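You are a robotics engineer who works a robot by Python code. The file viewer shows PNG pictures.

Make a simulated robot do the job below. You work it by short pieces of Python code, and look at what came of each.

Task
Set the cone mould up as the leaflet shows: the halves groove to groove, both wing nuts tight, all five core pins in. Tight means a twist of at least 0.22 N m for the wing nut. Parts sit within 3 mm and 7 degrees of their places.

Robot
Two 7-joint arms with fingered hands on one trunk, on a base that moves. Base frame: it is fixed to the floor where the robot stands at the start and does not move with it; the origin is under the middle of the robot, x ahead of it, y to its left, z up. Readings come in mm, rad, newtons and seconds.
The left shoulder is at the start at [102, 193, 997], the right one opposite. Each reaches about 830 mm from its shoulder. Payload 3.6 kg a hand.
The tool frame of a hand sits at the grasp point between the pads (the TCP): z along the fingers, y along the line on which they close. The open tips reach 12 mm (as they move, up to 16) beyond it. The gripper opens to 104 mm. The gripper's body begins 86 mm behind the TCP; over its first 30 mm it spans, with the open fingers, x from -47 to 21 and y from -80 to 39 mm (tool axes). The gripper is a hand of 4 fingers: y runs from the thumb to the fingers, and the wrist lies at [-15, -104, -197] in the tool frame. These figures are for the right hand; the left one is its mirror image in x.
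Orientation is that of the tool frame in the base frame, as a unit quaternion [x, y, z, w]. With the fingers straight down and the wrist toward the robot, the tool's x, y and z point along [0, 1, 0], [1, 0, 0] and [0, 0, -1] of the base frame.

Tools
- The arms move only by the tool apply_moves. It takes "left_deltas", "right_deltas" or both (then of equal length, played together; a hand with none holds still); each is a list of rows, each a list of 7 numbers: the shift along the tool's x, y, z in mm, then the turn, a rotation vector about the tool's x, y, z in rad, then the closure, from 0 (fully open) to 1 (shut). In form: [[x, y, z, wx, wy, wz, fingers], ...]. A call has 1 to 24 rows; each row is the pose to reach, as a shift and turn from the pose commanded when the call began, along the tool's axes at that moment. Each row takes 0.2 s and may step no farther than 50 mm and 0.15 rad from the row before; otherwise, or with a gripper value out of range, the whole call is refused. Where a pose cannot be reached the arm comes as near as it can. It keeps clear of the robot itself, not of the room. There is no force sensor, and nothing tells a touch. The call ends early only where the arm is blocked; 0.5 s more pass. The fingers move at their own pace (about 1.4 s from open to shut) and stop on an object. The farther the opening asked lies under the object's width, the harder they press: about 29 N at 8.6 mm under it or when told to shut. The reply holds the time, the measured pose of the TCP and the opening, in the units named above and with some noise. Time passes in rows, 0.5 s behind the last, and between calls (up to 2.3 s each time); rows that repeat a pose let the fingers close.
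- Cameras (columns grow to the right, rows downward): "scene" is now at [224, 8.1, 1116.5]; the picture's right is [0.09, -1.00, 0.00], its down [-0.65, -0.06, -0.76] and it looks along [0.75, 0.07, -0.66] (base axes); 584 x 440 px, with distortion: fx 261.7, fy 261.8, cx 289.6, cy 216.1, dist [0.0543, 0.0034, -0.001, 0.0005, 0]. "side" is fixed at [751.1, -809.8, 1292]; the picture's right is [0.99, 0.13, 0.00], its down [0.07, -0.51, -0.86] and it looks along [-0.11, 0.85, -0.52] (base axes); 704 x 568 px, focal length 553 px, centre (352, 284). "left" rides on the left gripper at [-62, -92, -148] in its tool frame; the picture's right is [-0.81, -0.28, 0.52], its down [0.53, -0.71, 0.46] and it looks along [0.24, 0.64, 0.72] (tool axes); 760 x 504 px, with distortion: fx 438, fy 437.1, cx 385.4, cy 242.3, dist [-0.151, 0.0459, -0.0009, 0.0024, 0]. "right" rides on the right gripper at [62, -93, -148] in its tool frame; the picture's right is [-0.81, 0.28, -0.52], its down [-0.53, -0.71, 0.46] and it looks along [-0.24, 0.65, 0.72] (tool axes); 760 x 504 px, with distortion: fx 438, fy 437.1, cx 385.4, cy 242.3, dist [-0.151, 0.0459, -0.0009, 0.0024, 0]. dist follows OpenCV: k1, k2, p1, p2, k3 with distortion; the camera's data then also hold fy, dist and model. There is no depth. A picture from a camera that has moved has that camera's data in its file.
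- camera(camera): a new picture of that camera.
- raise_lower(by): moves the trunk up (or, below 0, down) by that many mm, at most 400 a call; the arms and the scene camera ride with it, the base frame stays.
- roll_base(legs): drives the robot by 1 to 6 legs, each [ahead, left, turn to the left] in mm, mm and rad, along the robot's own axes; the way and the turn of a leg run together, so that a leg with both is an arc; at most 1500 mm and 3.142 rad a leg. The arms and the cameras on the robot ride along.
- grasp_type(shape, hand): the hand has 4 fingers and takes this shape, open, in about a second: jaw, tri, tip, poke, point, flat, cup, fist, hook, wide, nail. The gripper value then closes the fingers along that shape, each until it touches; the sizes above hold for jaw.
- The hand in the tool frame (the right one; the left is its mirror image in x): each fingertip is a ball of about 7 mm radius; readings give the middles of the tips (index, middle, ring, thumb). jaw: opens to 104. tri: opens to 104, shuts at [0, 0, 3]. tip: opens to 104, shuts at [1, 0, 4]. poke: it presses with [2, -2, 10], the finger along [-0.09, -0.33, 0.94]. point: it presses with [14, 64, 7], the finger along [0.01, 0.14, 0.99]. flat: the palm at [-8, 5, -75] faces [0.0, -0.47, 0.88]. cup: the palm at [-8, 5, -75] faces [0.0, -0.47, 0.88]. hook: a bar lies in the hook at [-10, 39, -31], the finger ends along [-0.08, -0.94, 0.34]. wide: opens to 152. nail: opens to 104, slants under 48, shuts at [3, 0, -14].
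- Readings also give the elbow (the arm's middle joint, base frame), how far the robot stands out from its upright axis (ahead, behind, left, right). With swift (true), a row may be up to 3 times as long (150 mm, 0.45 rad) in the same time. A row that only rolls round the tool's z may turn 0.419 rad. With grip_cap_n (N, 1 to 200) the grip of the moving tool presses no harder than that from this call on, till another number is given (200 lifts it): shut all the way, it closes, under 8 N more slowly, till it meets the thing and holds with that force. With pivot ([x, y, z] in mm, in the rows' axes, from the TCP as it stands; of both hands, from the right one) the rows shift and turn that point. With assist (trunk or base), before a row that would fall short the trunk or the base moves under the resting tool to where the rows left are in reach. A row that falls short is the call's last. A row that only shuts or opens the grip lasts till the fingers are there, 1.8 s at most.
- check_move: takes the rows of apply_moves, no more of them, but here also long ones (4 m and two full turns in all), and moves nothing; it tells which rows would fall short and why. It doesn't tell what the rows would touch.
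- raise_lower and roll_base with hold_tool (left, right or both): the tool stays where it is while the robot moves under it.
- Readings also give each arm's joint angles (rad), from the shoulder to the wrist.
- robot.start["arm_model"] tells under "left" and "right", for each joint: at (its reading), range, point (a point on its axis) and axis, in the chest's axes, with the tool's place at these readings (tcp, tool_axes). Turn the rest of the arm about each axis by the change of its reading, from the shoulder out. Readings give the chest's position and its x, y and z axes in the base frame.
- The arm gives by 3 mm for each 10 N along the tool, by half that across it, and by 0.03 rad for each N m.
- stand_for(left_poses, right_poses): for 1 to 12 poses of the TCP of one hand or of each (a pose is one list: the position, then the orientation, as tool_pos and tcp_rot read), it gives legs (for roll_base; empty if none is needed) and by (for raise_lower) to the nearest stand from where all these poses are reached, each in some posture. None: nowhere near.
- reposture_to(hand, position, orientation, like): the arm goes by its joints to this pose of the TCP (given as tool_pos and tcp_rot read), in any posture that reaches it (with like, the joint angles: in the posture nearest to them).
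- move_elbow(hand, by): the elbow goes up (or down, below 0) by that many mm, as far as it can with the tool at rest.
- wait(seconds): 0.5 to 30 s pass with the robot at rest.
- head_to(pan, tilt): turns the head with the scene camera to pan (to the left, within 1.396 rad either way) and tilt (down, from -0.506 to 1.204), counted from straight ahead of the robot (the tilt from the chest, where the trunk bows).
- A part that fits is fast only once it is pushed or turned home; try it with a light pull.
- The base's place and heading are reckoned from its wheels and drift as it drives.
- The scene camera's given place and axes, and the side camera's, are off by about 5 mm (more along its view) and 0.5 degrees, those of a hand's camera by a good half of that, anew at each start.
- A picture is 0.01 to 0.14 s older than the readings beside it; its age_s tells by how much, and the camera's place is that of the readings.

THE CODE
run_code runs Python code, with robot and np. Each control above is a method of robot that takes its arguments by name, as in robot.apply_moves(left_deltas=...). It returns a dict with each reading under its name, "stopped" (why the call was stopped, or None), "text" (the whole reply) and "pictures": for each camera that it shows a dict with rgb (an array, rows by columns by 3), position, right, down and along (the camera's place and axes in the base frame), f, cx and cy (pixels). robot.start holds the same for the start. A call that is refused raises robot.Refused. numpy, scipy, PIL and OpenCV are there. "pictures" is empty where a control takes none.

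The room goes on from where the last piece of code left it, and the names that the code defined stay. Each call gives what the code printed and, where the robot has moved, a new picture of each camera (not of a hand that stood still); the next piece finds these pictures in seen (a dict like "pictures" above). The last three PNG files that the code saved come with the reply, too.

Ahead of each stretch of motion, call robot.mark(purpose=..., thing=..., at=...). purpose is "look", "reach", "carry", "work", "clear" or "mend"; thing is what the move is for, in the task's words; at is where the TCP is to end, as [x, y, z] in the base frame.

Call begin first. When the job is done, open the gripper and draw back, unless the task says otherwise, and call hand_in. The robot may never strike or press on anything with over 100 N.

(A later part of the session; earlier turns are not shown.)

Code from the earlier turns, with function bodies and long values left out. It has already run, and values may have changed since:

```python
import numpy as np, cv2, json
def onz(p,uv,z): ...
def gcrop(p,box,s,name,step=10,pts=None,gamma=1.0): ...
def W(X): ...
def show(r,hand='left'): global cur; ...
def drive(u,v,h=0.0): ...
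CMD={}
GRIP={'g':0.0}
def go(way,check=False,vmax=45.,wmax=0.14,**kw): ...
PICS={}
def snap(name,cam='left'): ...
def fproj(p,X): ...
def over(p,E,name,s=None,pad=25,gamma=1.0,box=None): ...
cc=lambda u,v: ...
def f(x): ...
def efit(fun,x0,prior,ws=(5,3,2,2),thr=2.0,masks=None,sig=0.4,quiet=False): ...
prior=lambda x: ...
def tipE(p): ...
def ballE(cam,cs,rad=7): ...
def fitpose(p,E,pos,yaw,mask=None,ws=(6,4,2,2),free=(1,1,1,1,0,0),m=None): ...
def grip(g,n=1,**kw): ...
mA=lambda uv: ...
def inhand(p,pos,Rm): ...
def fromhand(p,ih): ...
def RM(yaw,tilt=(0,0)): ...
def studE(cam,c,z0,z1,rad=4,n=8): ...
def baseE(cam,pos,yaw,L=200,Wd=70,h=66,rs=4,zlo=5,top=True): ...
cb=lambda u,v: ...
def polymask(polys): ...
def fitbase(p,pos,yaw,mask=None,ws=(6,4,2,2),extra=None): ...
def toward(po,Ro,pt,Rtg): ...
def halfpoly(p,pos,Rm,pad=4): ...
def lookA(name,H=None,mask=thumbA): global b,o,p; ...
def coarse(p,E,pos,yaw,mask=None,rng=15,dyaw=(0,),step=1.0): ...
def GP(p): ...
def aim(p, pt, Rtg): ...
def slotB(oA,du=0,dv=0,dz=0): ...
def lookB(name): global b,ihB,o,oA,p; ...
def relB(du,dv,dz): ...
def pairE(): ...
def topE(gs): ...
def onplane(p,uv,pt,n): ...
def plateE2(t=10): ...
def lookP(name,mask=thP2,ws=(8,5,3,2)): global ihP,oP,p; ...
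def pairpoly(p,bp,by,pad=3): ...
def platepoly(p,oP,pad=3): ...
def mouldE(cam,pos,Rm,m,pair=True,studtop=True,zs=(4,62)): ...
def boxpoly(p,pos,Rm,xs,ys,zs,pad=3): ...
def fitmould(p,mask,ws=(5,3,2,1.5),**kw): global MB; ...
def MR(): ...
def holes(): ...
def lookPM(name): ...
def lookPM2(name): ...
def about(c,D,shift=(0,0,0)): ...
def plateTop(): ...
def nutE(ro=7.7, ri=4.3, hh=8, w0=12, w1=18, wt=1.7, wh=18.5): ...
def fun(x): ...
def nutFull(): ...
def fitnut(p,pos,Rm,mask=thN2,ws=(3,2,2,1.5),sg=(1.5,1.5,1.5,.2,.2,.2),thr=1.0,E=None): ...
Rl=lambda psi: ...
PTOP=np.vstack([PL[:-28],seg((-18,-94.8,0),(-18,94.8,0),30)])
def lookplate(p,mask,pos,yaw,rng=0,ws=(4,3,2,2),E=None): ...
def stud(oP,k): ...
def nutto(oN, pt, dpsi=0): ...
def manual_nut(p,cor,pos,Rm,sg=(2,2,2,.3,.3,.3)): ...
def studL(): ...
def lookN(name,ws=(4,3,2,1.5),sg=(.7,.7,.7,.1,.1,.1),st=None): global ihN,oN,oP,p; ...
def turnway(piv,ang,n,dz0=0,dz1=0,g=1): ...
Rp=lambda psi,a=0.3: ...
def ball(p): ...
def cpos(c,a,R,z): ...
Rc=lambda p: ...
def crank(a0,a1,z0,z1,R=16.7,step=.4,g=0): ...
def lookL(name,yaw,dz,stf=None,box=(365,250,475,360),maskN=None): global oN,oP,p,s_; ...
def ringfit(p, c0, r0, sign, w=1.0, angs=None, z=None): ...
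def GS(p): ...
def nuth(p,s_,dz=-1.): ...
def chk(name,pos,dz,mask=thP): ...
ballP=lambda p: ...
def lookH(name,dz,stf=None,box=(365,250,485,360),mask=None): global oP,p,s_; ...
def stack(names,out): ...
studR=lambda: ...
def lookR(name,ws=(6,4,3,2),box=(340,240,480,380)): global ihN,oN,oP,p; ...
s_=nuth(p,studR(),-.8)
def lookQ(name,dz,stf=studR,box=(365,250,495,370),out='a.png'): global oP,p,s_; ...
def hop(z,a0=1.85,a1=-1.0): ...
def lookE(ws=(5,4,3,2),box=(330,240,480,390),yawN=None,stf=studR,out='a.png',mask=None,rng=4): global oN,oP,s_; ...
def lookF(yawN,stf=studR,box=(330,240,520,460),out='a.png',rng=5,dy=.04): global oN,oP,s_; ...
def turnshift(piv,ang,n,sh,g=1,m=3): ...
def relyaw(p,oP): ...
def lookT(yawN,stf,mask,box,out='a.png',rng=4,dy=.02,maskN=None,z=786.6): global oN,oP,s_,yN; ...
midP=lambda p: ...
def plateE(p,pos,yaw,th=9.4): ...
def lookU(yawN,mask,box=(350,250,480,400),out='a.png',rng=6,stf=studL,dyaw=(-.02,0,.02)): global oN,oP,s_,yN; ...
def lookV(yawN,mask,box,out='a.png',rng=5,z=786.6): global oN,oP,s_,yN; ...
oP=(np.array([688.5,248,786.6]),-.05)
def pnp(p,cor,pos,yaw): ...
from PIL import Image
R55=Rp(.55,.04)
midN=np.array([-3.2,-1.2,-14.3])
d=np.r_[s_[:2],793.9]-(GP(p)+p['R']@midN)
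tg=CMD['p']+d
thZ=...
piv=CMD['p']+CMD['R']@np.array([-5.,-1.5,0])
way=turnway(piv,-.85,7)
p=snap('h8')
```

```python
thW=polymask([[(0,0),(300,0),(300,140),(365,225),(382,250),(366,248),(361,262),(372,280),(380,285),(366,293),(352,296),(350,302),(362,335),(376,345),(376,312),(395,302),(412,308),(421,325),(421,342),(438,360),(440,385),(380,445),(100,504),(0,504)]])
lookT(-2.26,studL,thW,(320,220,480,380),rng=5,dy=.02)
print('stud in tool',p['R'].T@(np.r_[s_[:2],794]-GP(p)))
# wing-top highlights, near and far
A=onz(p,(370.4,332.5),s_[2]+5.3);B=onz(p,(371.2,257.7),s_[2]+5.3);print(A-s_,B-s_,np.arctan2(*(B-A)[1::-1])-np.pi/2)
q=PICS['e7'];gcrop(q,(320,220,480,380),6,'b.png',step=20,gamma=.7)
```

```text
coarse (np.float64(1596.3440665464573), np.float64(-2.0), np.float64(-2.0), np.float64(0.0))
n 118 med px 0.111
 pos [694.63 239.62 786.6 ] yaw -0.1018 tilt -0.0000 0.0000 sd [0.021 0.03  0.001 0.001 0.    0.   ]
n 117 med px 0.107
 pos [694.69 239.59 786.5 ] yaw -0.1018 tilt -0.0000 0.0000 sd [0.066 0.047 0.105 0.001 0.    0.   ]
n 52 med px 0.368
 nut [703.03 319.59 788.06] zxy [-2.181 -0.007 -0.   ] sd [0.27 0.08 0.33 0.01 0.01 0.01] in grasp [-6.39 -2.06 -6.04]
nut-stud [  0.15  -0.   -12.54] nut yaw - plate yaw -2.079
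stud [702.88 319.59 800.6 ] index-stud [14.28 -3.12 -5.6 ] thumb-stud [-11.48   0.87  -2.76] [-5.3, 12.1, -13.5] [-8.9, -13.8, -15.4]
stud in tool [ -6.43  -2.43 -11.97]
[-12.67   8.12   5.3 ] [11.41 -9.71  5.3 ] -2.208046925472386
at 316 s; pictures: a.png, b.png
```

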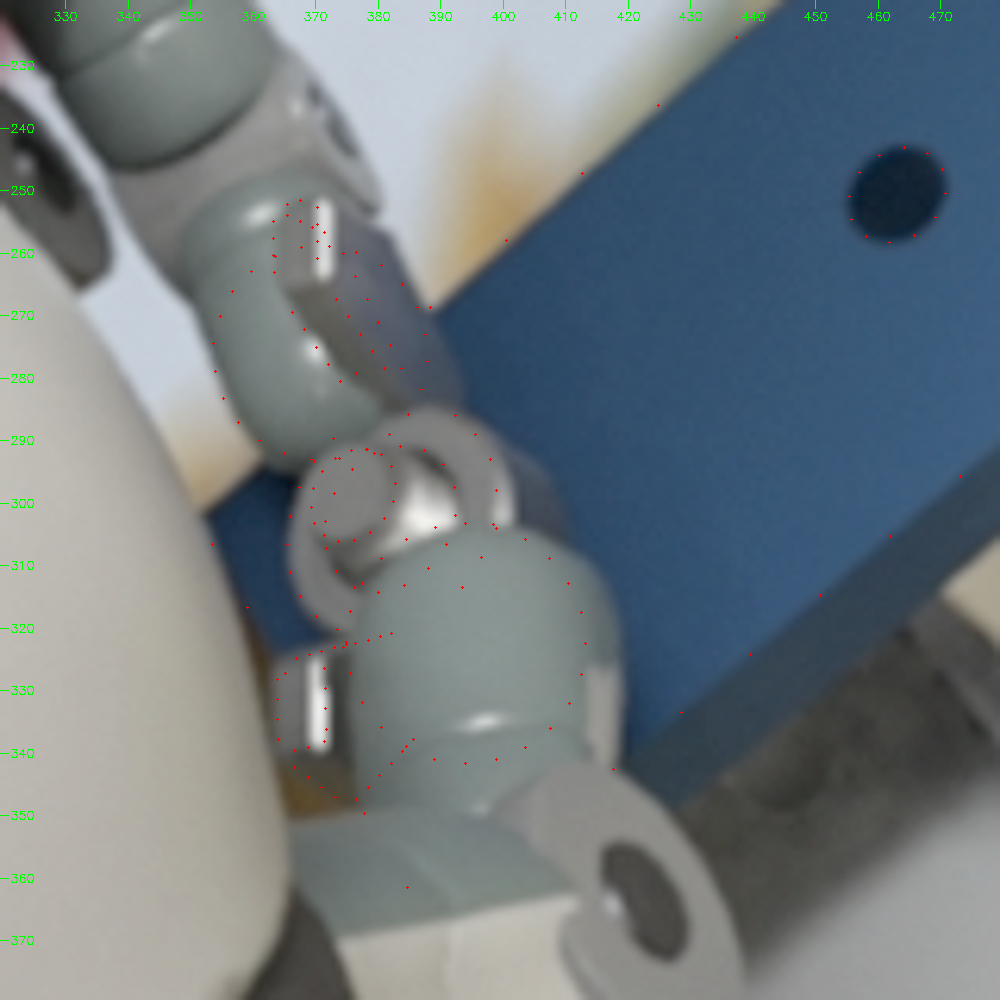

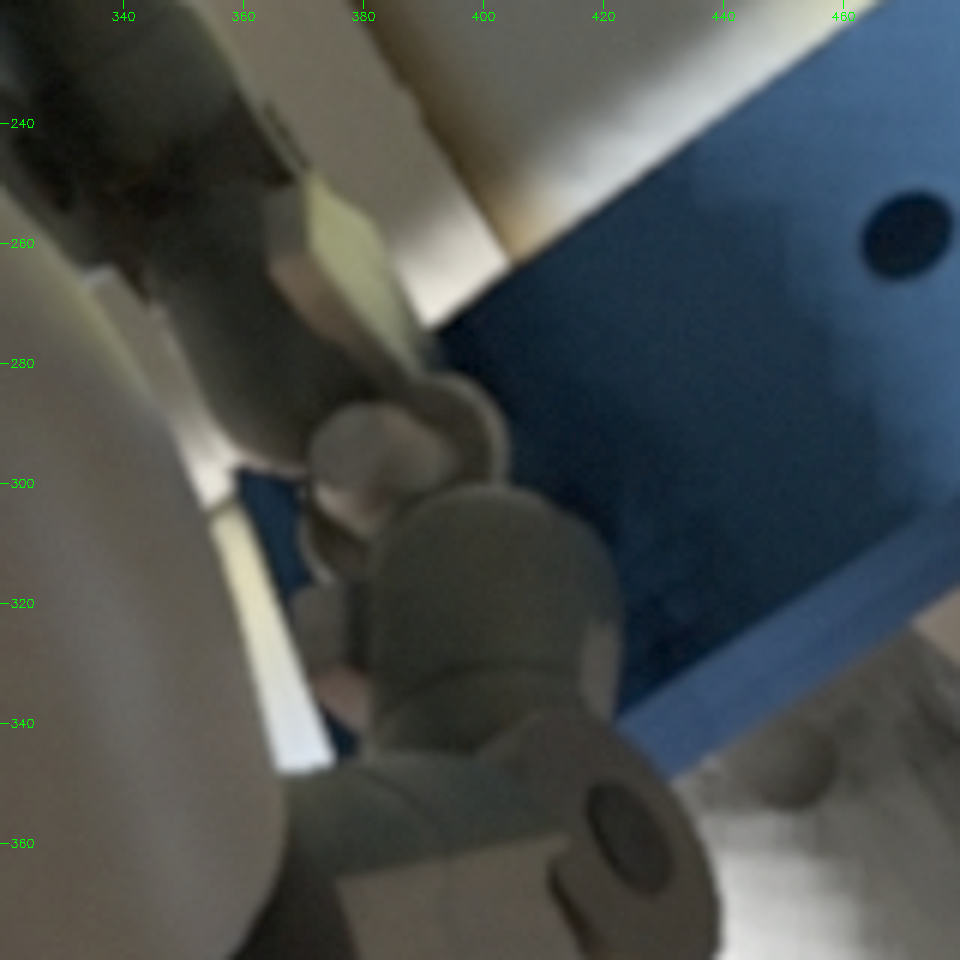

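```python
piv=CMD['p']+CMD['R']@np.array([-6.,-2,0])
way=turnway(piv,-.22,2);way.append(way[-1])
robot.mark(purpose="work",thing="left wing nut",at=list(W(way[-1][0])))
r=go(way,grip_cap_n=25)
p=snap('h9');print(p['tcp'],GP(p),p['tips'],np.arctan2(p['R'][1,1],p['R'][0,1]))
thW2=polymask([[(0,0),(300,0),(300,140),(365,225),(385,250),(385,285),(366,293),(345,296),(350,302),(362,335),(376,345),(376,312),(395,300),(415,305),(425,325),(425,342),(442,360),(444,385),(380,445),(100,504),(0,504)]])
pos,yaw=coarse(p,PTOP,np.r_[oP[0][:2],786.6],oP[1],thW2,rng=5,dyaw=(-.02,0,.02))
oP=lookplate(p,thW2,pos,yaw,ws=(3,2,1.5));s_=studL()
gcrop(p,(320,220,480,380),6,'b.png',step=20,gamma=.7)
```

```text
t 316.9 stop None T [707.37 327.59 780.7 ] rpy [ 0.001  0.041 -0.504] open 9.5 elb [396. 554. 992.] q [ 0.56  1.01 -0.23  1.87  0.85 -1.    0.25] base [139.64 166.89] -0.001 chest [132.8, 200.6, 1169.6]
  meas-cmd [-0.05  3.55  1.98] [0.0013 0.0007 0.0155]
[707.37 327.59 780.7 ] [708.63 324.44 782.46] [[-3.3, 11.7, -13.5], [9.6, -1.7, -59.1], [25.4, -5.3, -66.3], [-11.1, -13.9, -16.0]] -0.5044982041125762
coarse (np.float64(1490.0967245715656), np.float64(1.0), np.float64(0.0), 0)
n 113 med px 0.1
 pos [695.84 239.97 786.94] yaw -0.0981 tilt -0.0000 0.0000 sd [0.084 0.072 0.132 0.001 0.    0.   ]
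at 317 s; pictures: scene, left, side, b.png
```

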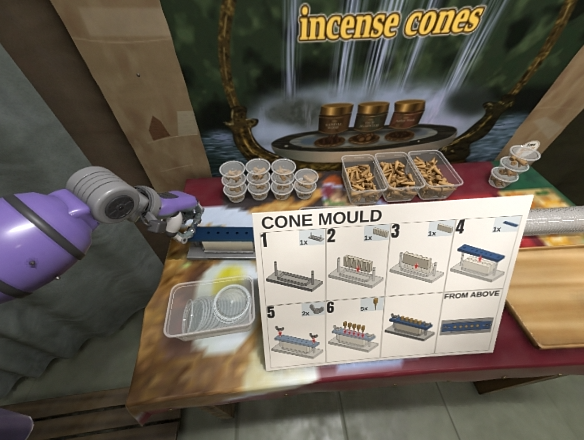

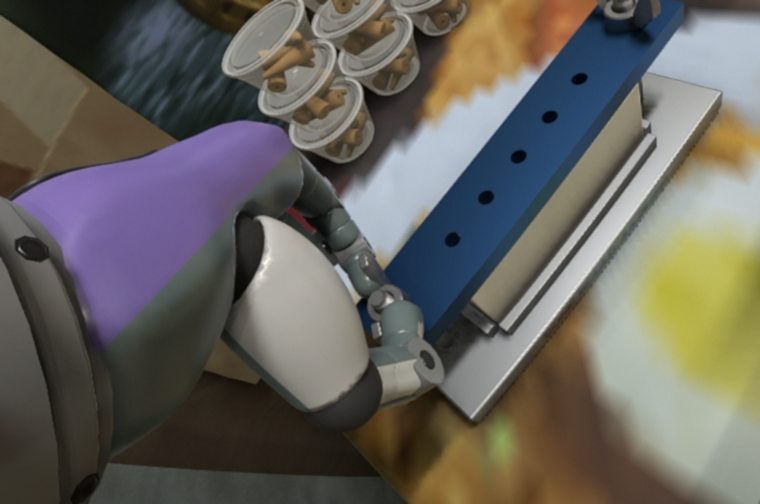

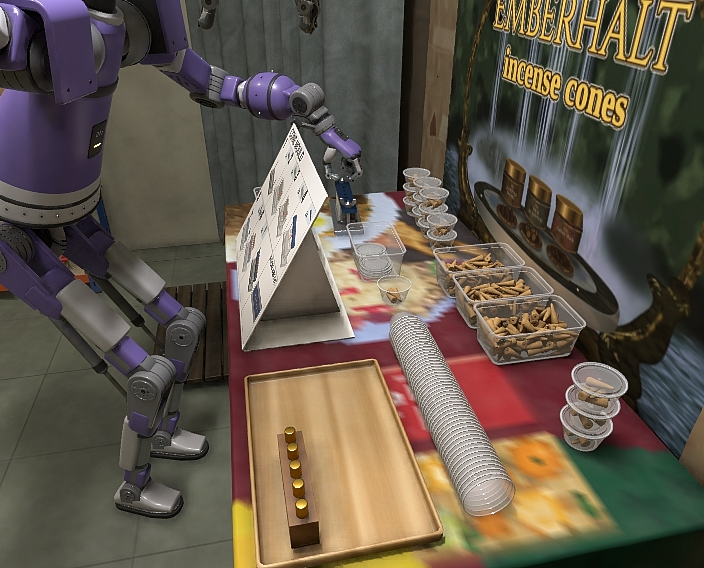

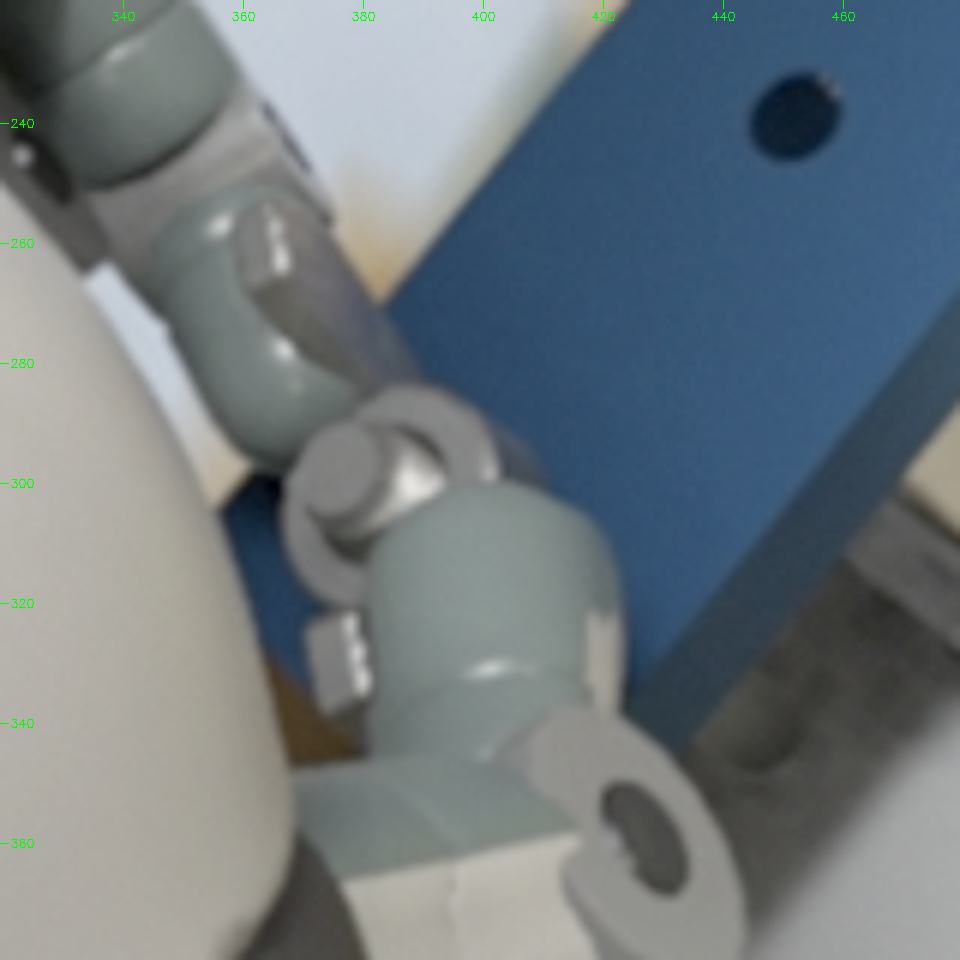

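```python
A=onz(p,(378.8,328.7),s_[2]+5.3);B=onz(p,(365.5,259),s_[2]+5.3);print(A-s_,B-s_,np.arctan2(*(B-A)[1::-1])-np.pi/2-oP[1])
y0=np.arctan2(p['R'][1,1],p['R'][0,1])
robot.mark(purpose="clear",thing="left wing nut",at=list(W(CMD['p'])))
r=grip(.70)
p=snap('h10');y1=np.arctan2(p['R'][1,1],p['R'][0,1]);print(p['tcp'],GP(p),p['tips'],'spring back %.4f -> %.2f Nm'%(y0-y1,(y0-y1)/.03))
gcrop(p,(320,220,480,380),6,'b.png',step=20,gamma=.7)
```

```text
[-12.46   8.19   5.3 ] [11.45 -9.67  5.3 ] -2.114303090258971
t 318.4 stop None T [706.   325.21 777.7 ] rpy [ 0.001  0.038 -0.52 ] open 35.0 elb [392. 557. 992.] q [ 0.56  1.01 -0.24  1.87  0.85 -1.    0.24] base [139.6 166.8] -0.001 chest [132.9, 201.0, 1169.4]
  meas-cmd [-1.41  1.17 -1.02] [-0.0002 -0.0017 -0.0002]
[706.   325.21 777.7 ] [706.79 320.08 780.5 ] [[-2.6, 24.3, -13.2], [8.7, -3.1, -48.5], [24.7, -6.9, -56.1], [-2.1, -26.3, -13.7]] spring back 0.0156 -> 0.52 Nm
at 318 s; pictures: scene, left, side, b.png
```

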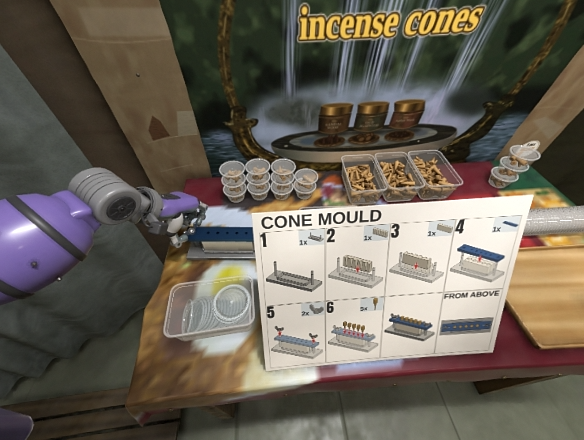

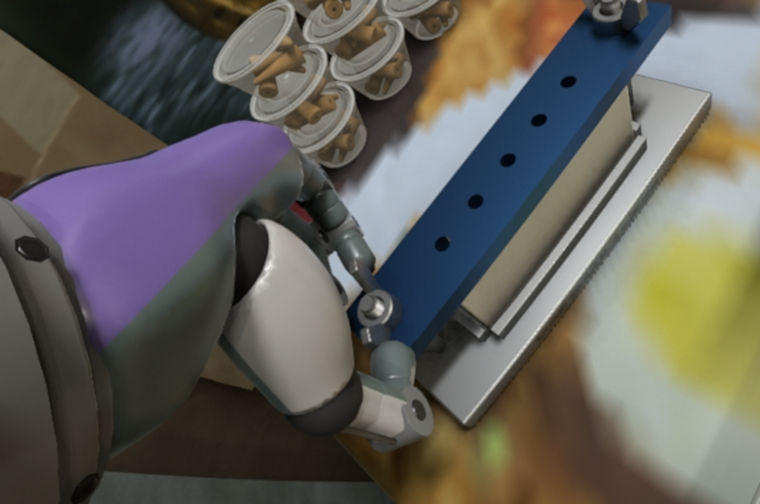

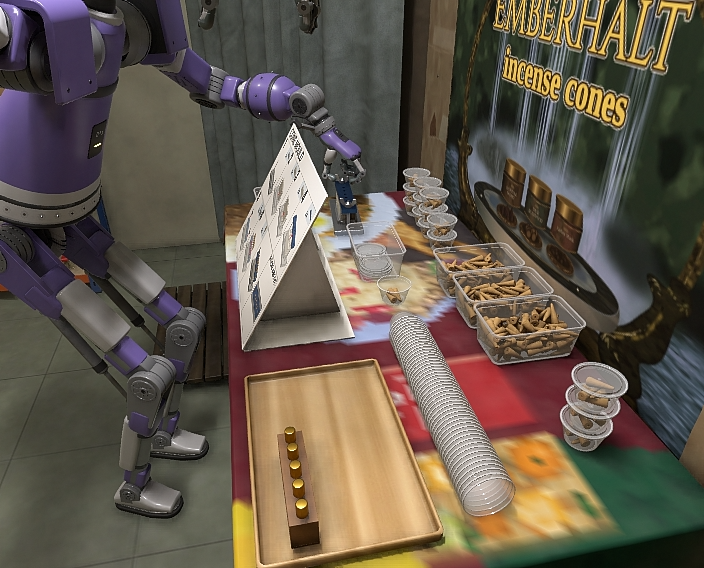

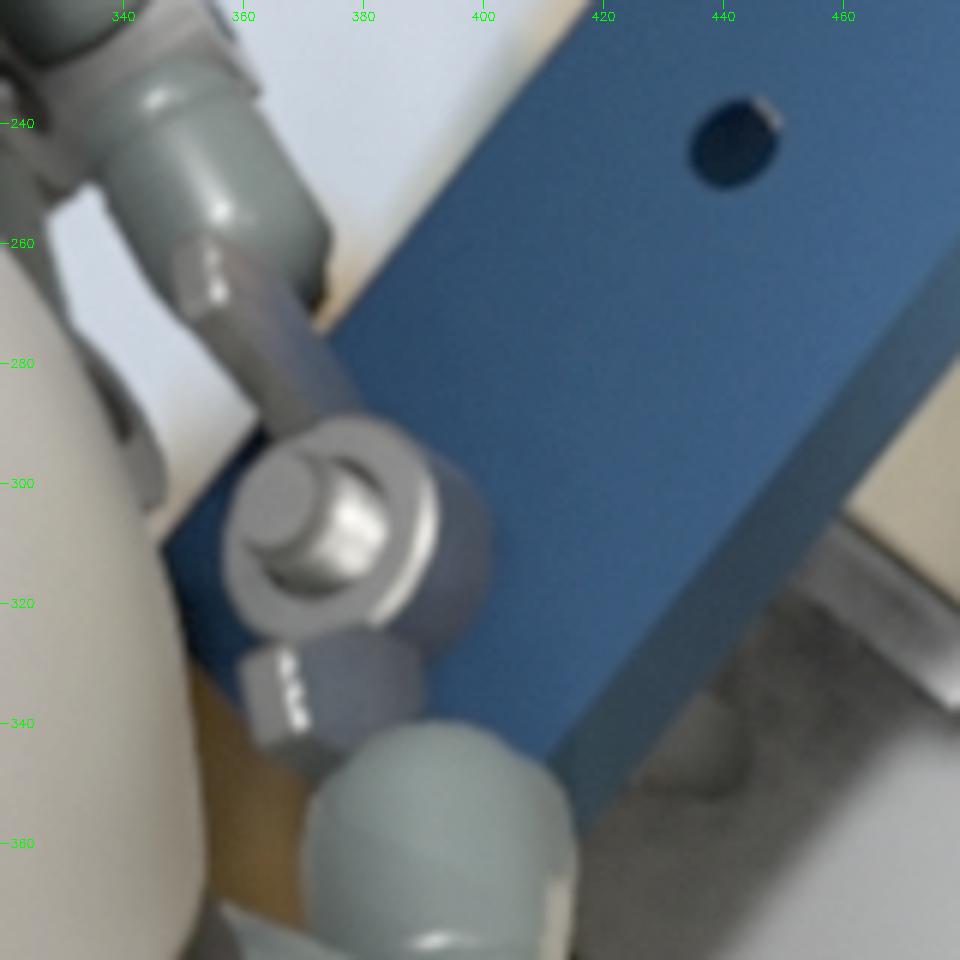

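```python
RH=Rp(-.62,.03)
oPl=oP
way=[(CMD['p']+[0,0,4],CMD['R'],.58,1),(CMD['p']+[0,0,40],CMD['R'],.58,2),(np.array([704,285,940.]),RH,.58),(np.array([670,210,1045.]),RH,.58)]
go(way,check=True)
robot.mark(purpose="clear",thing="left wing nut",at=list(W(way[-1][0])))
r=go(way)
p=snap('i0')
```

```text
9 every row is in reach
left fingertips at the last pose, as now bent (base frame): [[585.0, 410.0, 1059.0], [562.0, 429.0, 1094.0], [564.0, 445.0, 1102.0], [537.0, 424.0, 1061.0]]
t 320.8 stop None T [ 669.44  209.28 1045.8 ] rpy [ 0.     0.027 -0.621] open 43.6 elb [ 521.  486. 1059.] q [ 1.44  0.9  -0.43  2.14  1.14 -1.77  0.54] base [139.64 166.89] -0.001 chest [133.8, 203.7, 1168.7]
  meas-cmd [-0.56 -0.72  0.8 ] [-0.0013 -0.0025 -0.0014]
at 321 s; pictures: scene, left, side
```

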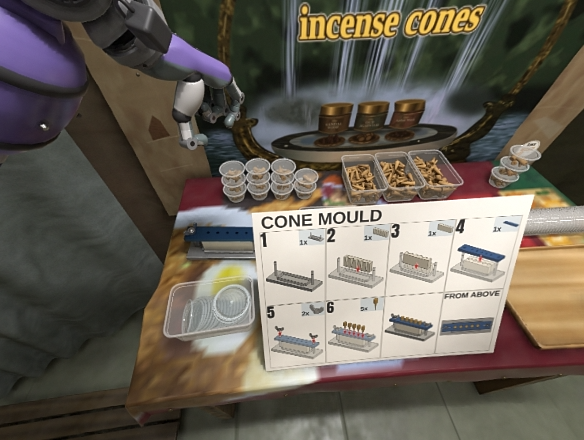

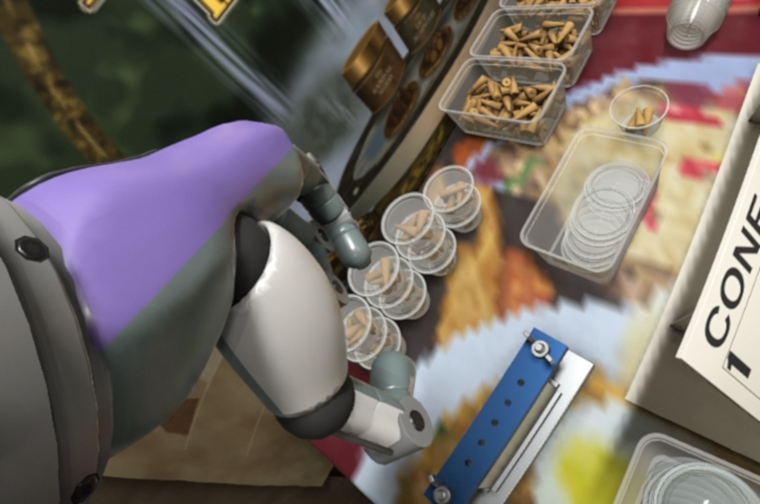

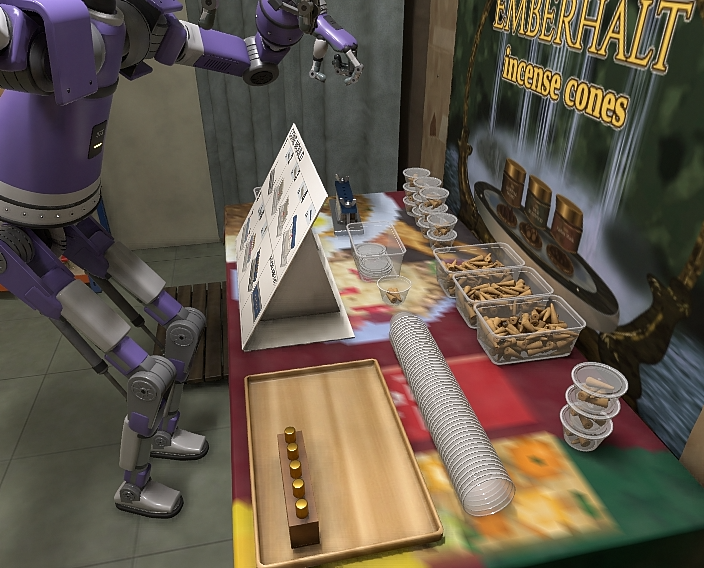

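```python
c=snap('i0s','scene');gcrop(c,(255,280,505,375),5,'a.png',step=50)
robot.mark(purpose="reach",thing="core pin",at=list(W(np.array([472,-513,775.]))))
r=drive(-10,-440)
r=robot.grasp_type(shape='tip',hand='left');show(r);GRIP['g']=0
p=snap('i1');Image.fromarray(p['rgb']).save('i1.png')
pinsT=np.array([[472.5,v,781.5] for v in(-512.6,-540.1,-567.4,-594.4,-621.3)])
uv=fproj(p,pinsT);print(uv)
gcrop(p,(int(uv[:,0].min()-50),int(uv[:,1].min()-40),int(uv[:,0].max()+50),min(504,int(uv[:,1].max()+40))),6,'b.png',step=20)
```

```text
t 326.7 stop None T [ 526.18 -389.26 1045.6 ] rpy [-0.002  0.027 -0.614] open 43.6 elb [ 374. -113. 1061.] q [ 1.44  0.9  -0.43  2.14  1.14 -1.77  0.54] base [  -2.16 -438.08] 0.011 chest [197.5, -414.5, 1168.8]
t 327.6 stop None T [ 526.05 -389.63 1045.6 ] rpy [-0.002  0.027 -0.614] open 90.5 elb [ 374. -113. 1061.] q [ 1.44  0.9  -0.43  2.14  1.14 -1.77  0.54] base [  -2.23 -438.27] 0.011 chest [197.5, -415.0, 1168.8]
[[650.81 309.69]
 [662.35 282.47]
 [673.18 256.18]
 [683.3  230.95]
 [692.84 206.61]]
at 329 s; pictures: scene, right, left, side, a.png, i1.png, b.png
```

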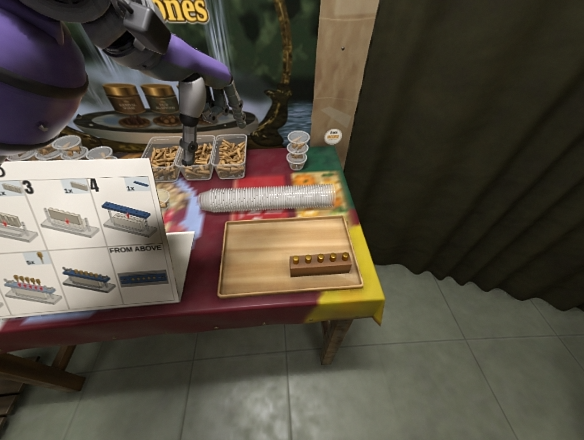

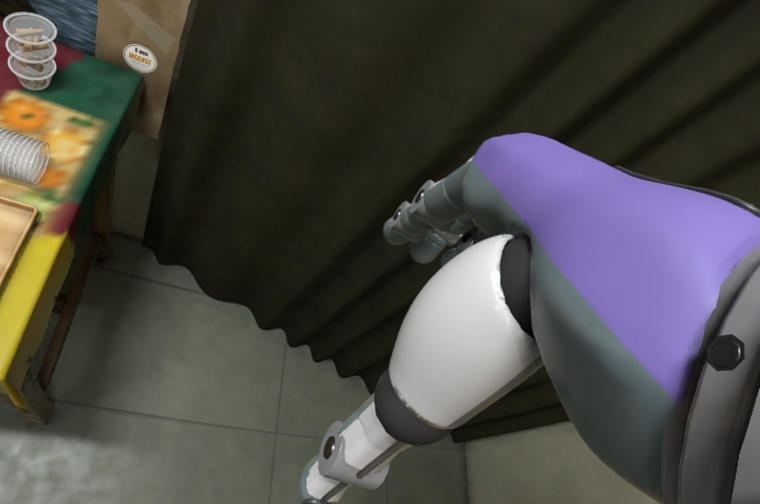

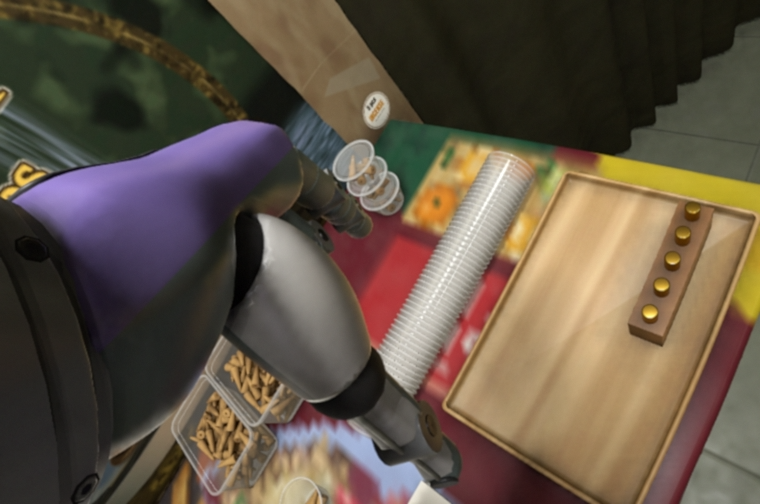

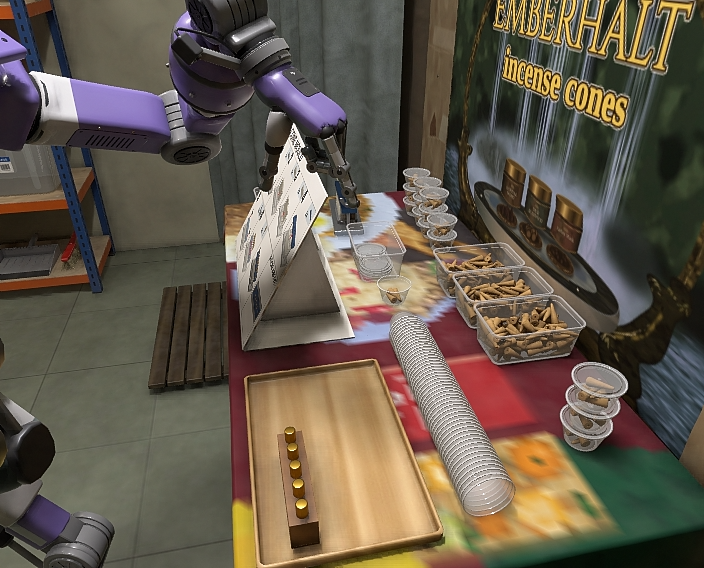

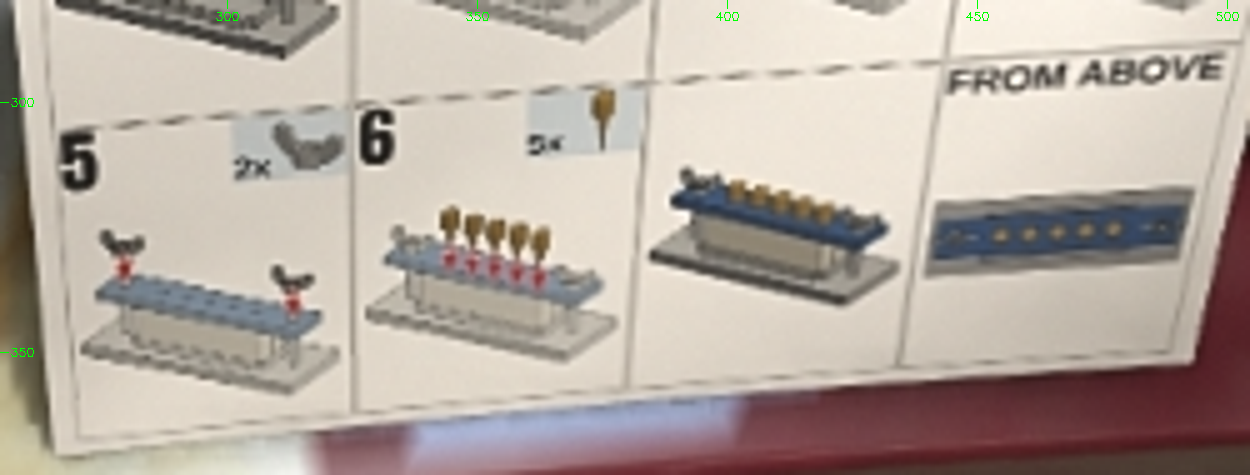

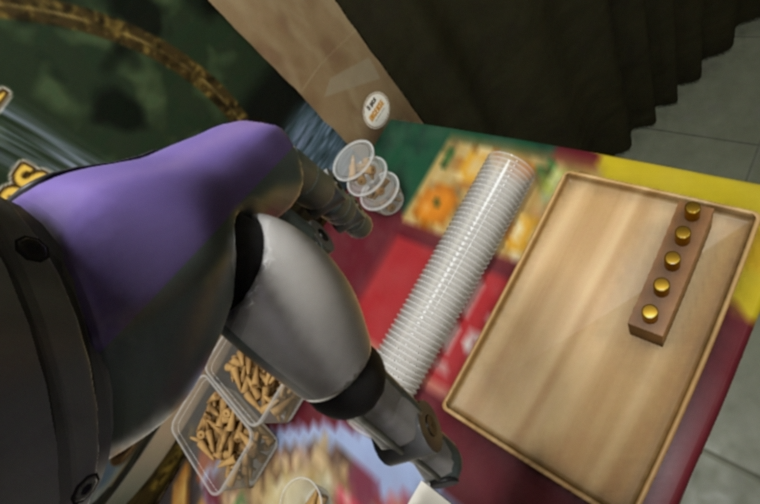

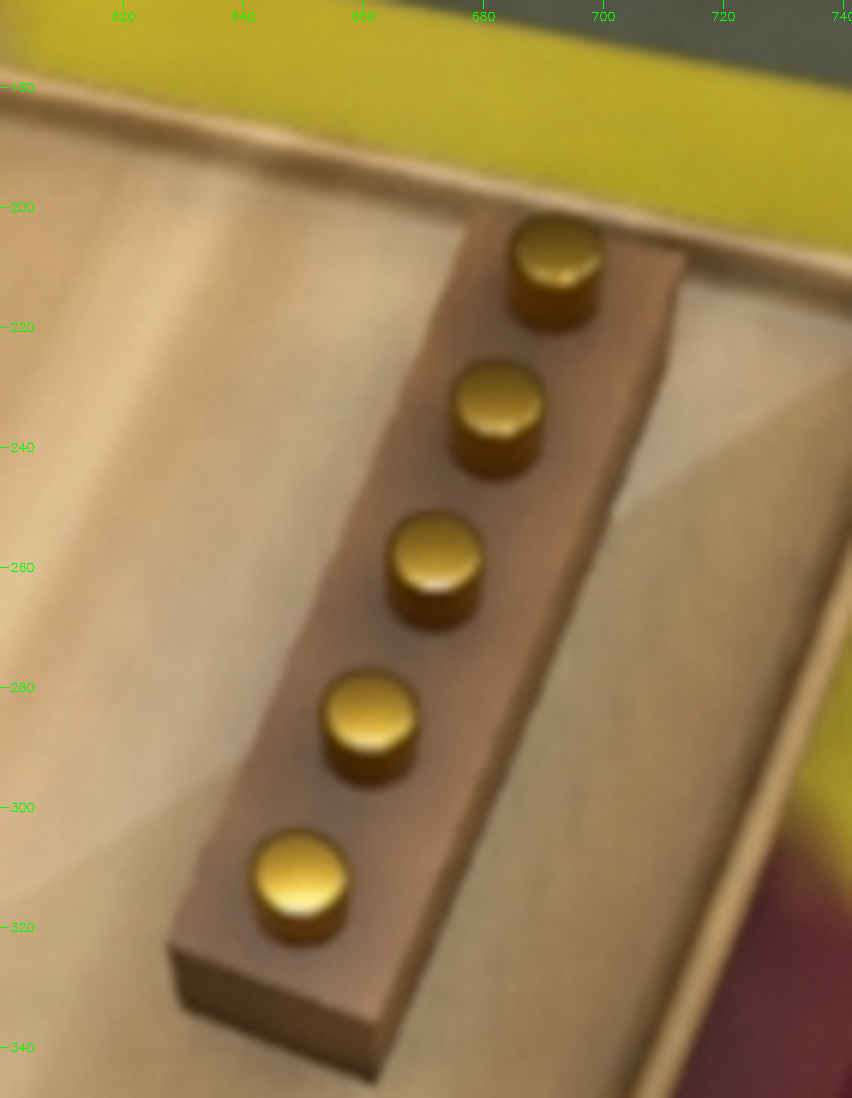

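```python
P5=np.array([onz(p,uv,781.5) for uv in ((649.3,310.6),(660.9,283.8),(671.8,257.3),(682.3,231.8),(692,207))]);print(P5)
RP=Rp(-.60,.03)
tg=P5[0]+[0,0,28]
way=[(np.array([490,-480,900.]),RP,.45),(tg+[0,0,25],RP,.68),(tg,RP,.70,1)]
go(way,check=True)
robot.mark(purpose="reach",thing="core pin",at=list(W(P5[0]+[0,0,-4])))
r=go(way)
p=snap('i2');print(p['tcp'],GP(p),p['tips'])
uv=fproj(p,P5);print(uv)
gcrop(p,(340,200,520,380),5.5,'b.png',step=20,gamma=.8)
```

```text
[[ 473.37 -511.4   781.5 ]
 [ 473.2  -538.53  781.5 ]
 [ 473.24 -566.02  781.5 ]
 [ 473.05 -593.36  781.5 ]
 [ 473.08 -620.74  781.5 ]]
7 every row is in reach
left fingertips at the last pose, as now bent (base frame): [[670.0, -342.0, 806.0], [614.0, -317.0, 857.0], [616.0, -301.0, 865.0], [557.0, -311.0, 810.0]]
t 333.2 stop None T [ 473.4  -509.16  808.  ] rpy [ 0.     0.03  -0.604] open 27.9 elb [ 324. -170.  942.] q [ 1.04  0.64 -0.87  2.09  0.43 -1.42  0.74] base [  -2.23 -438.27] 0.011 chest [197.4, -415.0, 1168.9]
  meas-cmd [ 0.03  2.24 -1.5 ] [ 0.0002 -0.0001 -0.0042]
[ 473.4  -509.16  808.  ] [ 473.   -513.4   809.43] [[-1.0, 15.6, 2.2], [9.7, -4.3, -47.1], [24.9, -6.6, -55.3], [0.4, -18.2, 2.0]]
[[413.66 338.14]
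 [442.06 288.08]
 [469.24 238.8 ]
 [495.08 192.12]
 [518.86 147.85]]
at 333 s; pictures: scene, left, side, b.png
```

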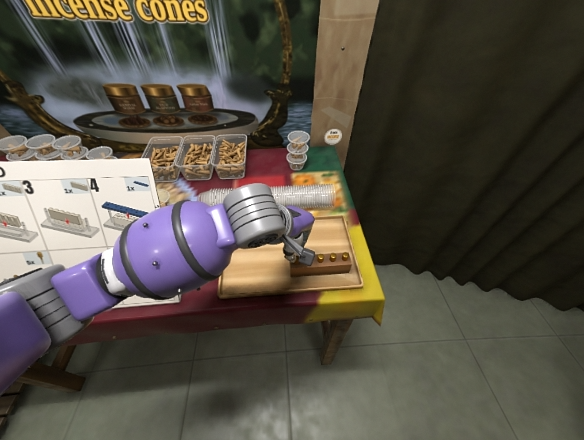

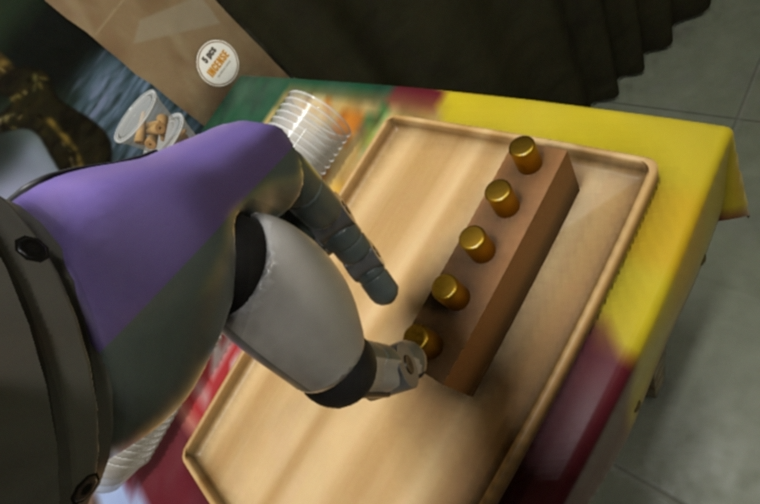

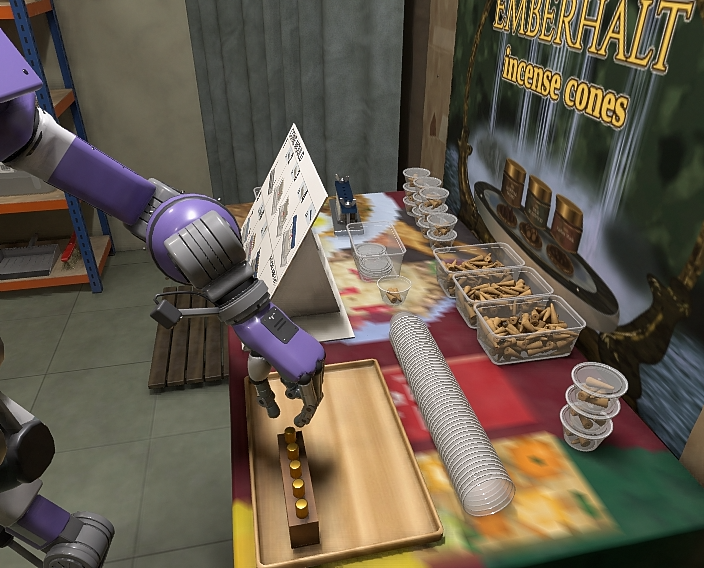

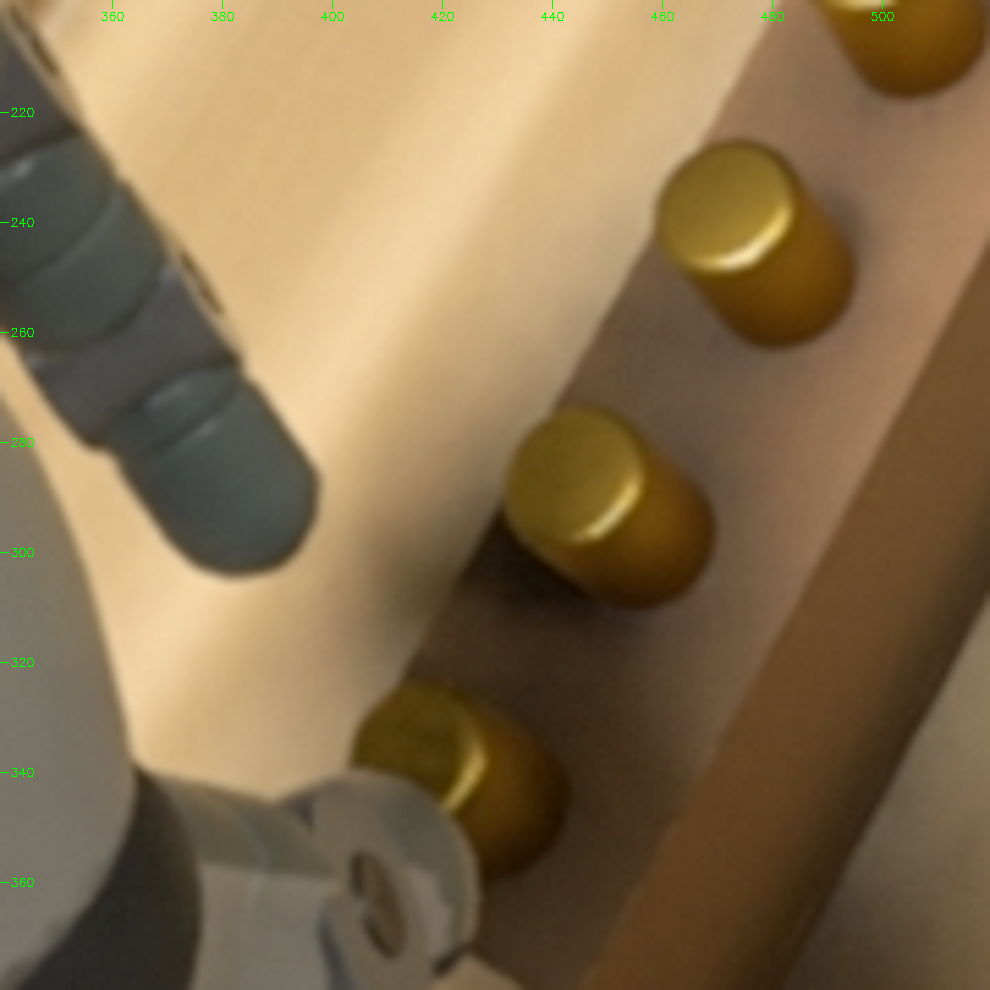

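```python
def headE(cam,top,r=7.,h=17.,ax=(0,0,1.),ch=.7):
    ax=np.array(ax,float);ax/=np.linalg.norm(ax)
    d=cam['position']-top;e1=d-ax*(d@ax);e1/=np.linalg.norm(e1);e2=np.cross(ax,e1);E=[]
    for t in np.linspace(.55*np.pi,1.45*np.pi,10):   # far rim of the top
        E.append(np.r_[top-ax*ch*.5+(r-ch*.4)*(np.cos(t)*e1+np.sin(t)*e2),-np.sin(t)*e1+np.cos(t)*e2])
    for t in np.linspace(-.45*np.pi,.45*np.pi,10):   # near rim of the foot
        E.append(np.r_[top-ax*h+r*(np.cos(t)*e1+np.sin(t)*e2),-np.sin(t)*e1+np.cos(t)*e2])
    for s in(1,-1):
        for k in np.linspace(.15,.85,5): E.append(np.r_[top-ax*h*k+s*r*e2,ax])
    return np.array(E)
thP=polymask([[(0,0),(300,100),(400,280),(398,305),(365,315),(366,337),(405,337),(422,345),(430,360),(432,375),(420,400),(330,420),(100,504),(0,504)]])
pa,pb=PICS['i1'],PICS['i2']
def fun(x):
    P=[np.r_[x[0]+x[2]*i,x[1]+x[3]*i,x[4]] for i in range(5)]
    return [(pb,np.vstack([headE(pb,q,x[5],x[6]) for q in P])),(pa,np.vstack([headE(pa,q+[x[7],x[8],0],x[5],x[6]) for q in P]))]
x0=np.array([472.3,-512.3,0,-27.3,781.5,7,17,1,1])
x,sd=efit(fun,x0,lambda x:(x-x0)/np.array([5,5,1,1,3,1,3,1.5,1.5]),ws=(4,3,2,2),masks=[thP,None],thr=1.5)
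print(x,sd)
over(pb,fun(x)[0][1],'a.png',box=(380,120,560,380),gamma=.8)
```

```text
n 272 med px 0.193
[ 473.27 -512.11   -0.07  -27.63  781.43    6.83   16.93    0.21    1.01] [0.33 0.06 0.02 0.08 0.53 0.03 0.16 0.25 0.09]
at 333 s; pictures: a.png
```

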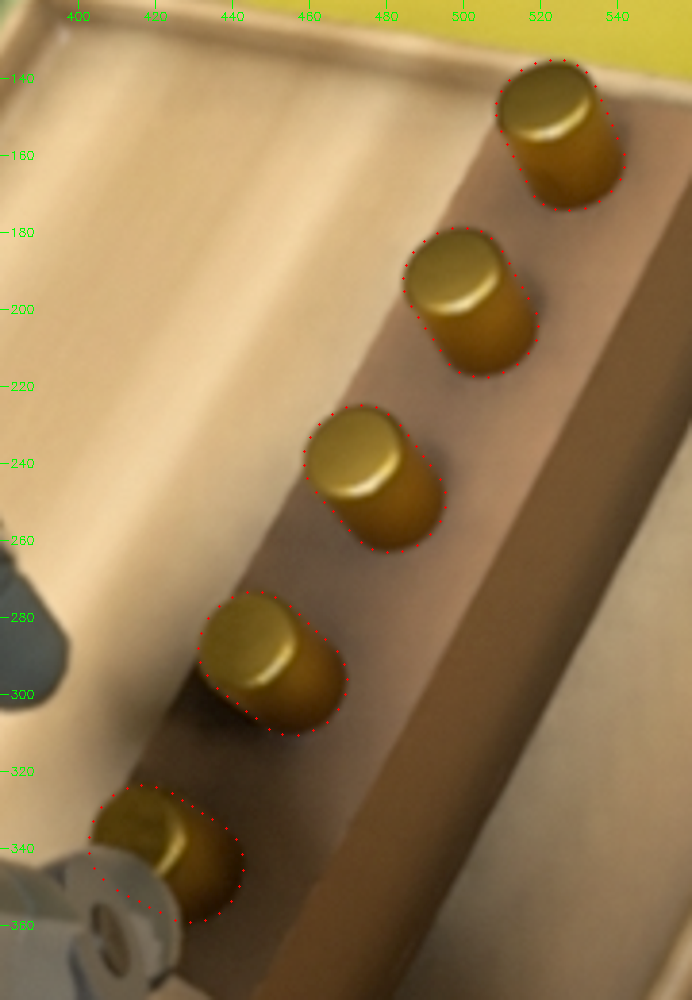

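```python
HR,HH=6.83,16.93
pin0=np.array([x[0],x[1],x[4]])
midQ=np.array([-.6,-.4,3.0])
d=pin0+[0,0,-6.5]-(GP(p)+p['R']@midQ);print(d)
tg=CMD['p']+d;print(tg)
robot.mark(purpose="reach",thing="core pin",at=list(W(tg)))
r=go([(tg+[0,0,20],RP,.66,1),(tg,RP,.66,2),(tg,RP,1,1),(tg,RP,1,2)],grip_cap_n=8)
p=snap('i3');print(p['tcp'],GP(p),p['tips'])
gcrop(p,(320,220,480,380),6,'b.png',step=20,gamma=.7)
```

```text
[  1.01   1.5  -31.52]
[ 474.38 -509.89  777.98]
t 336.3 stop None T [ 473.82 -508.56  776.9 ] rpy [-0.001  0.031 -0.604] open 9.9 elb [ 312. -168.  936.] q [ 0.99  0.63 -0.88  2.03  0.38 -1.33  0.73] base [  -2.23 -438.27] 0.011 chest [197.5, -415.0, 1168.9]
  meas-cmd [-0.56  1.33 -1.08] [-0.0004  0.0018 -0.0042]
[ 473.82 -508.56  776.9 ] [ 475.24 -511.72  779.02] [[-1.0, 10.5, 4.4], [8.0, -3.2, -56.1], [25.8, -6.0, -64.0], [0.0, -12.8, 2.7]]
at 336 s; pictures: scene, left, side, b.png
```

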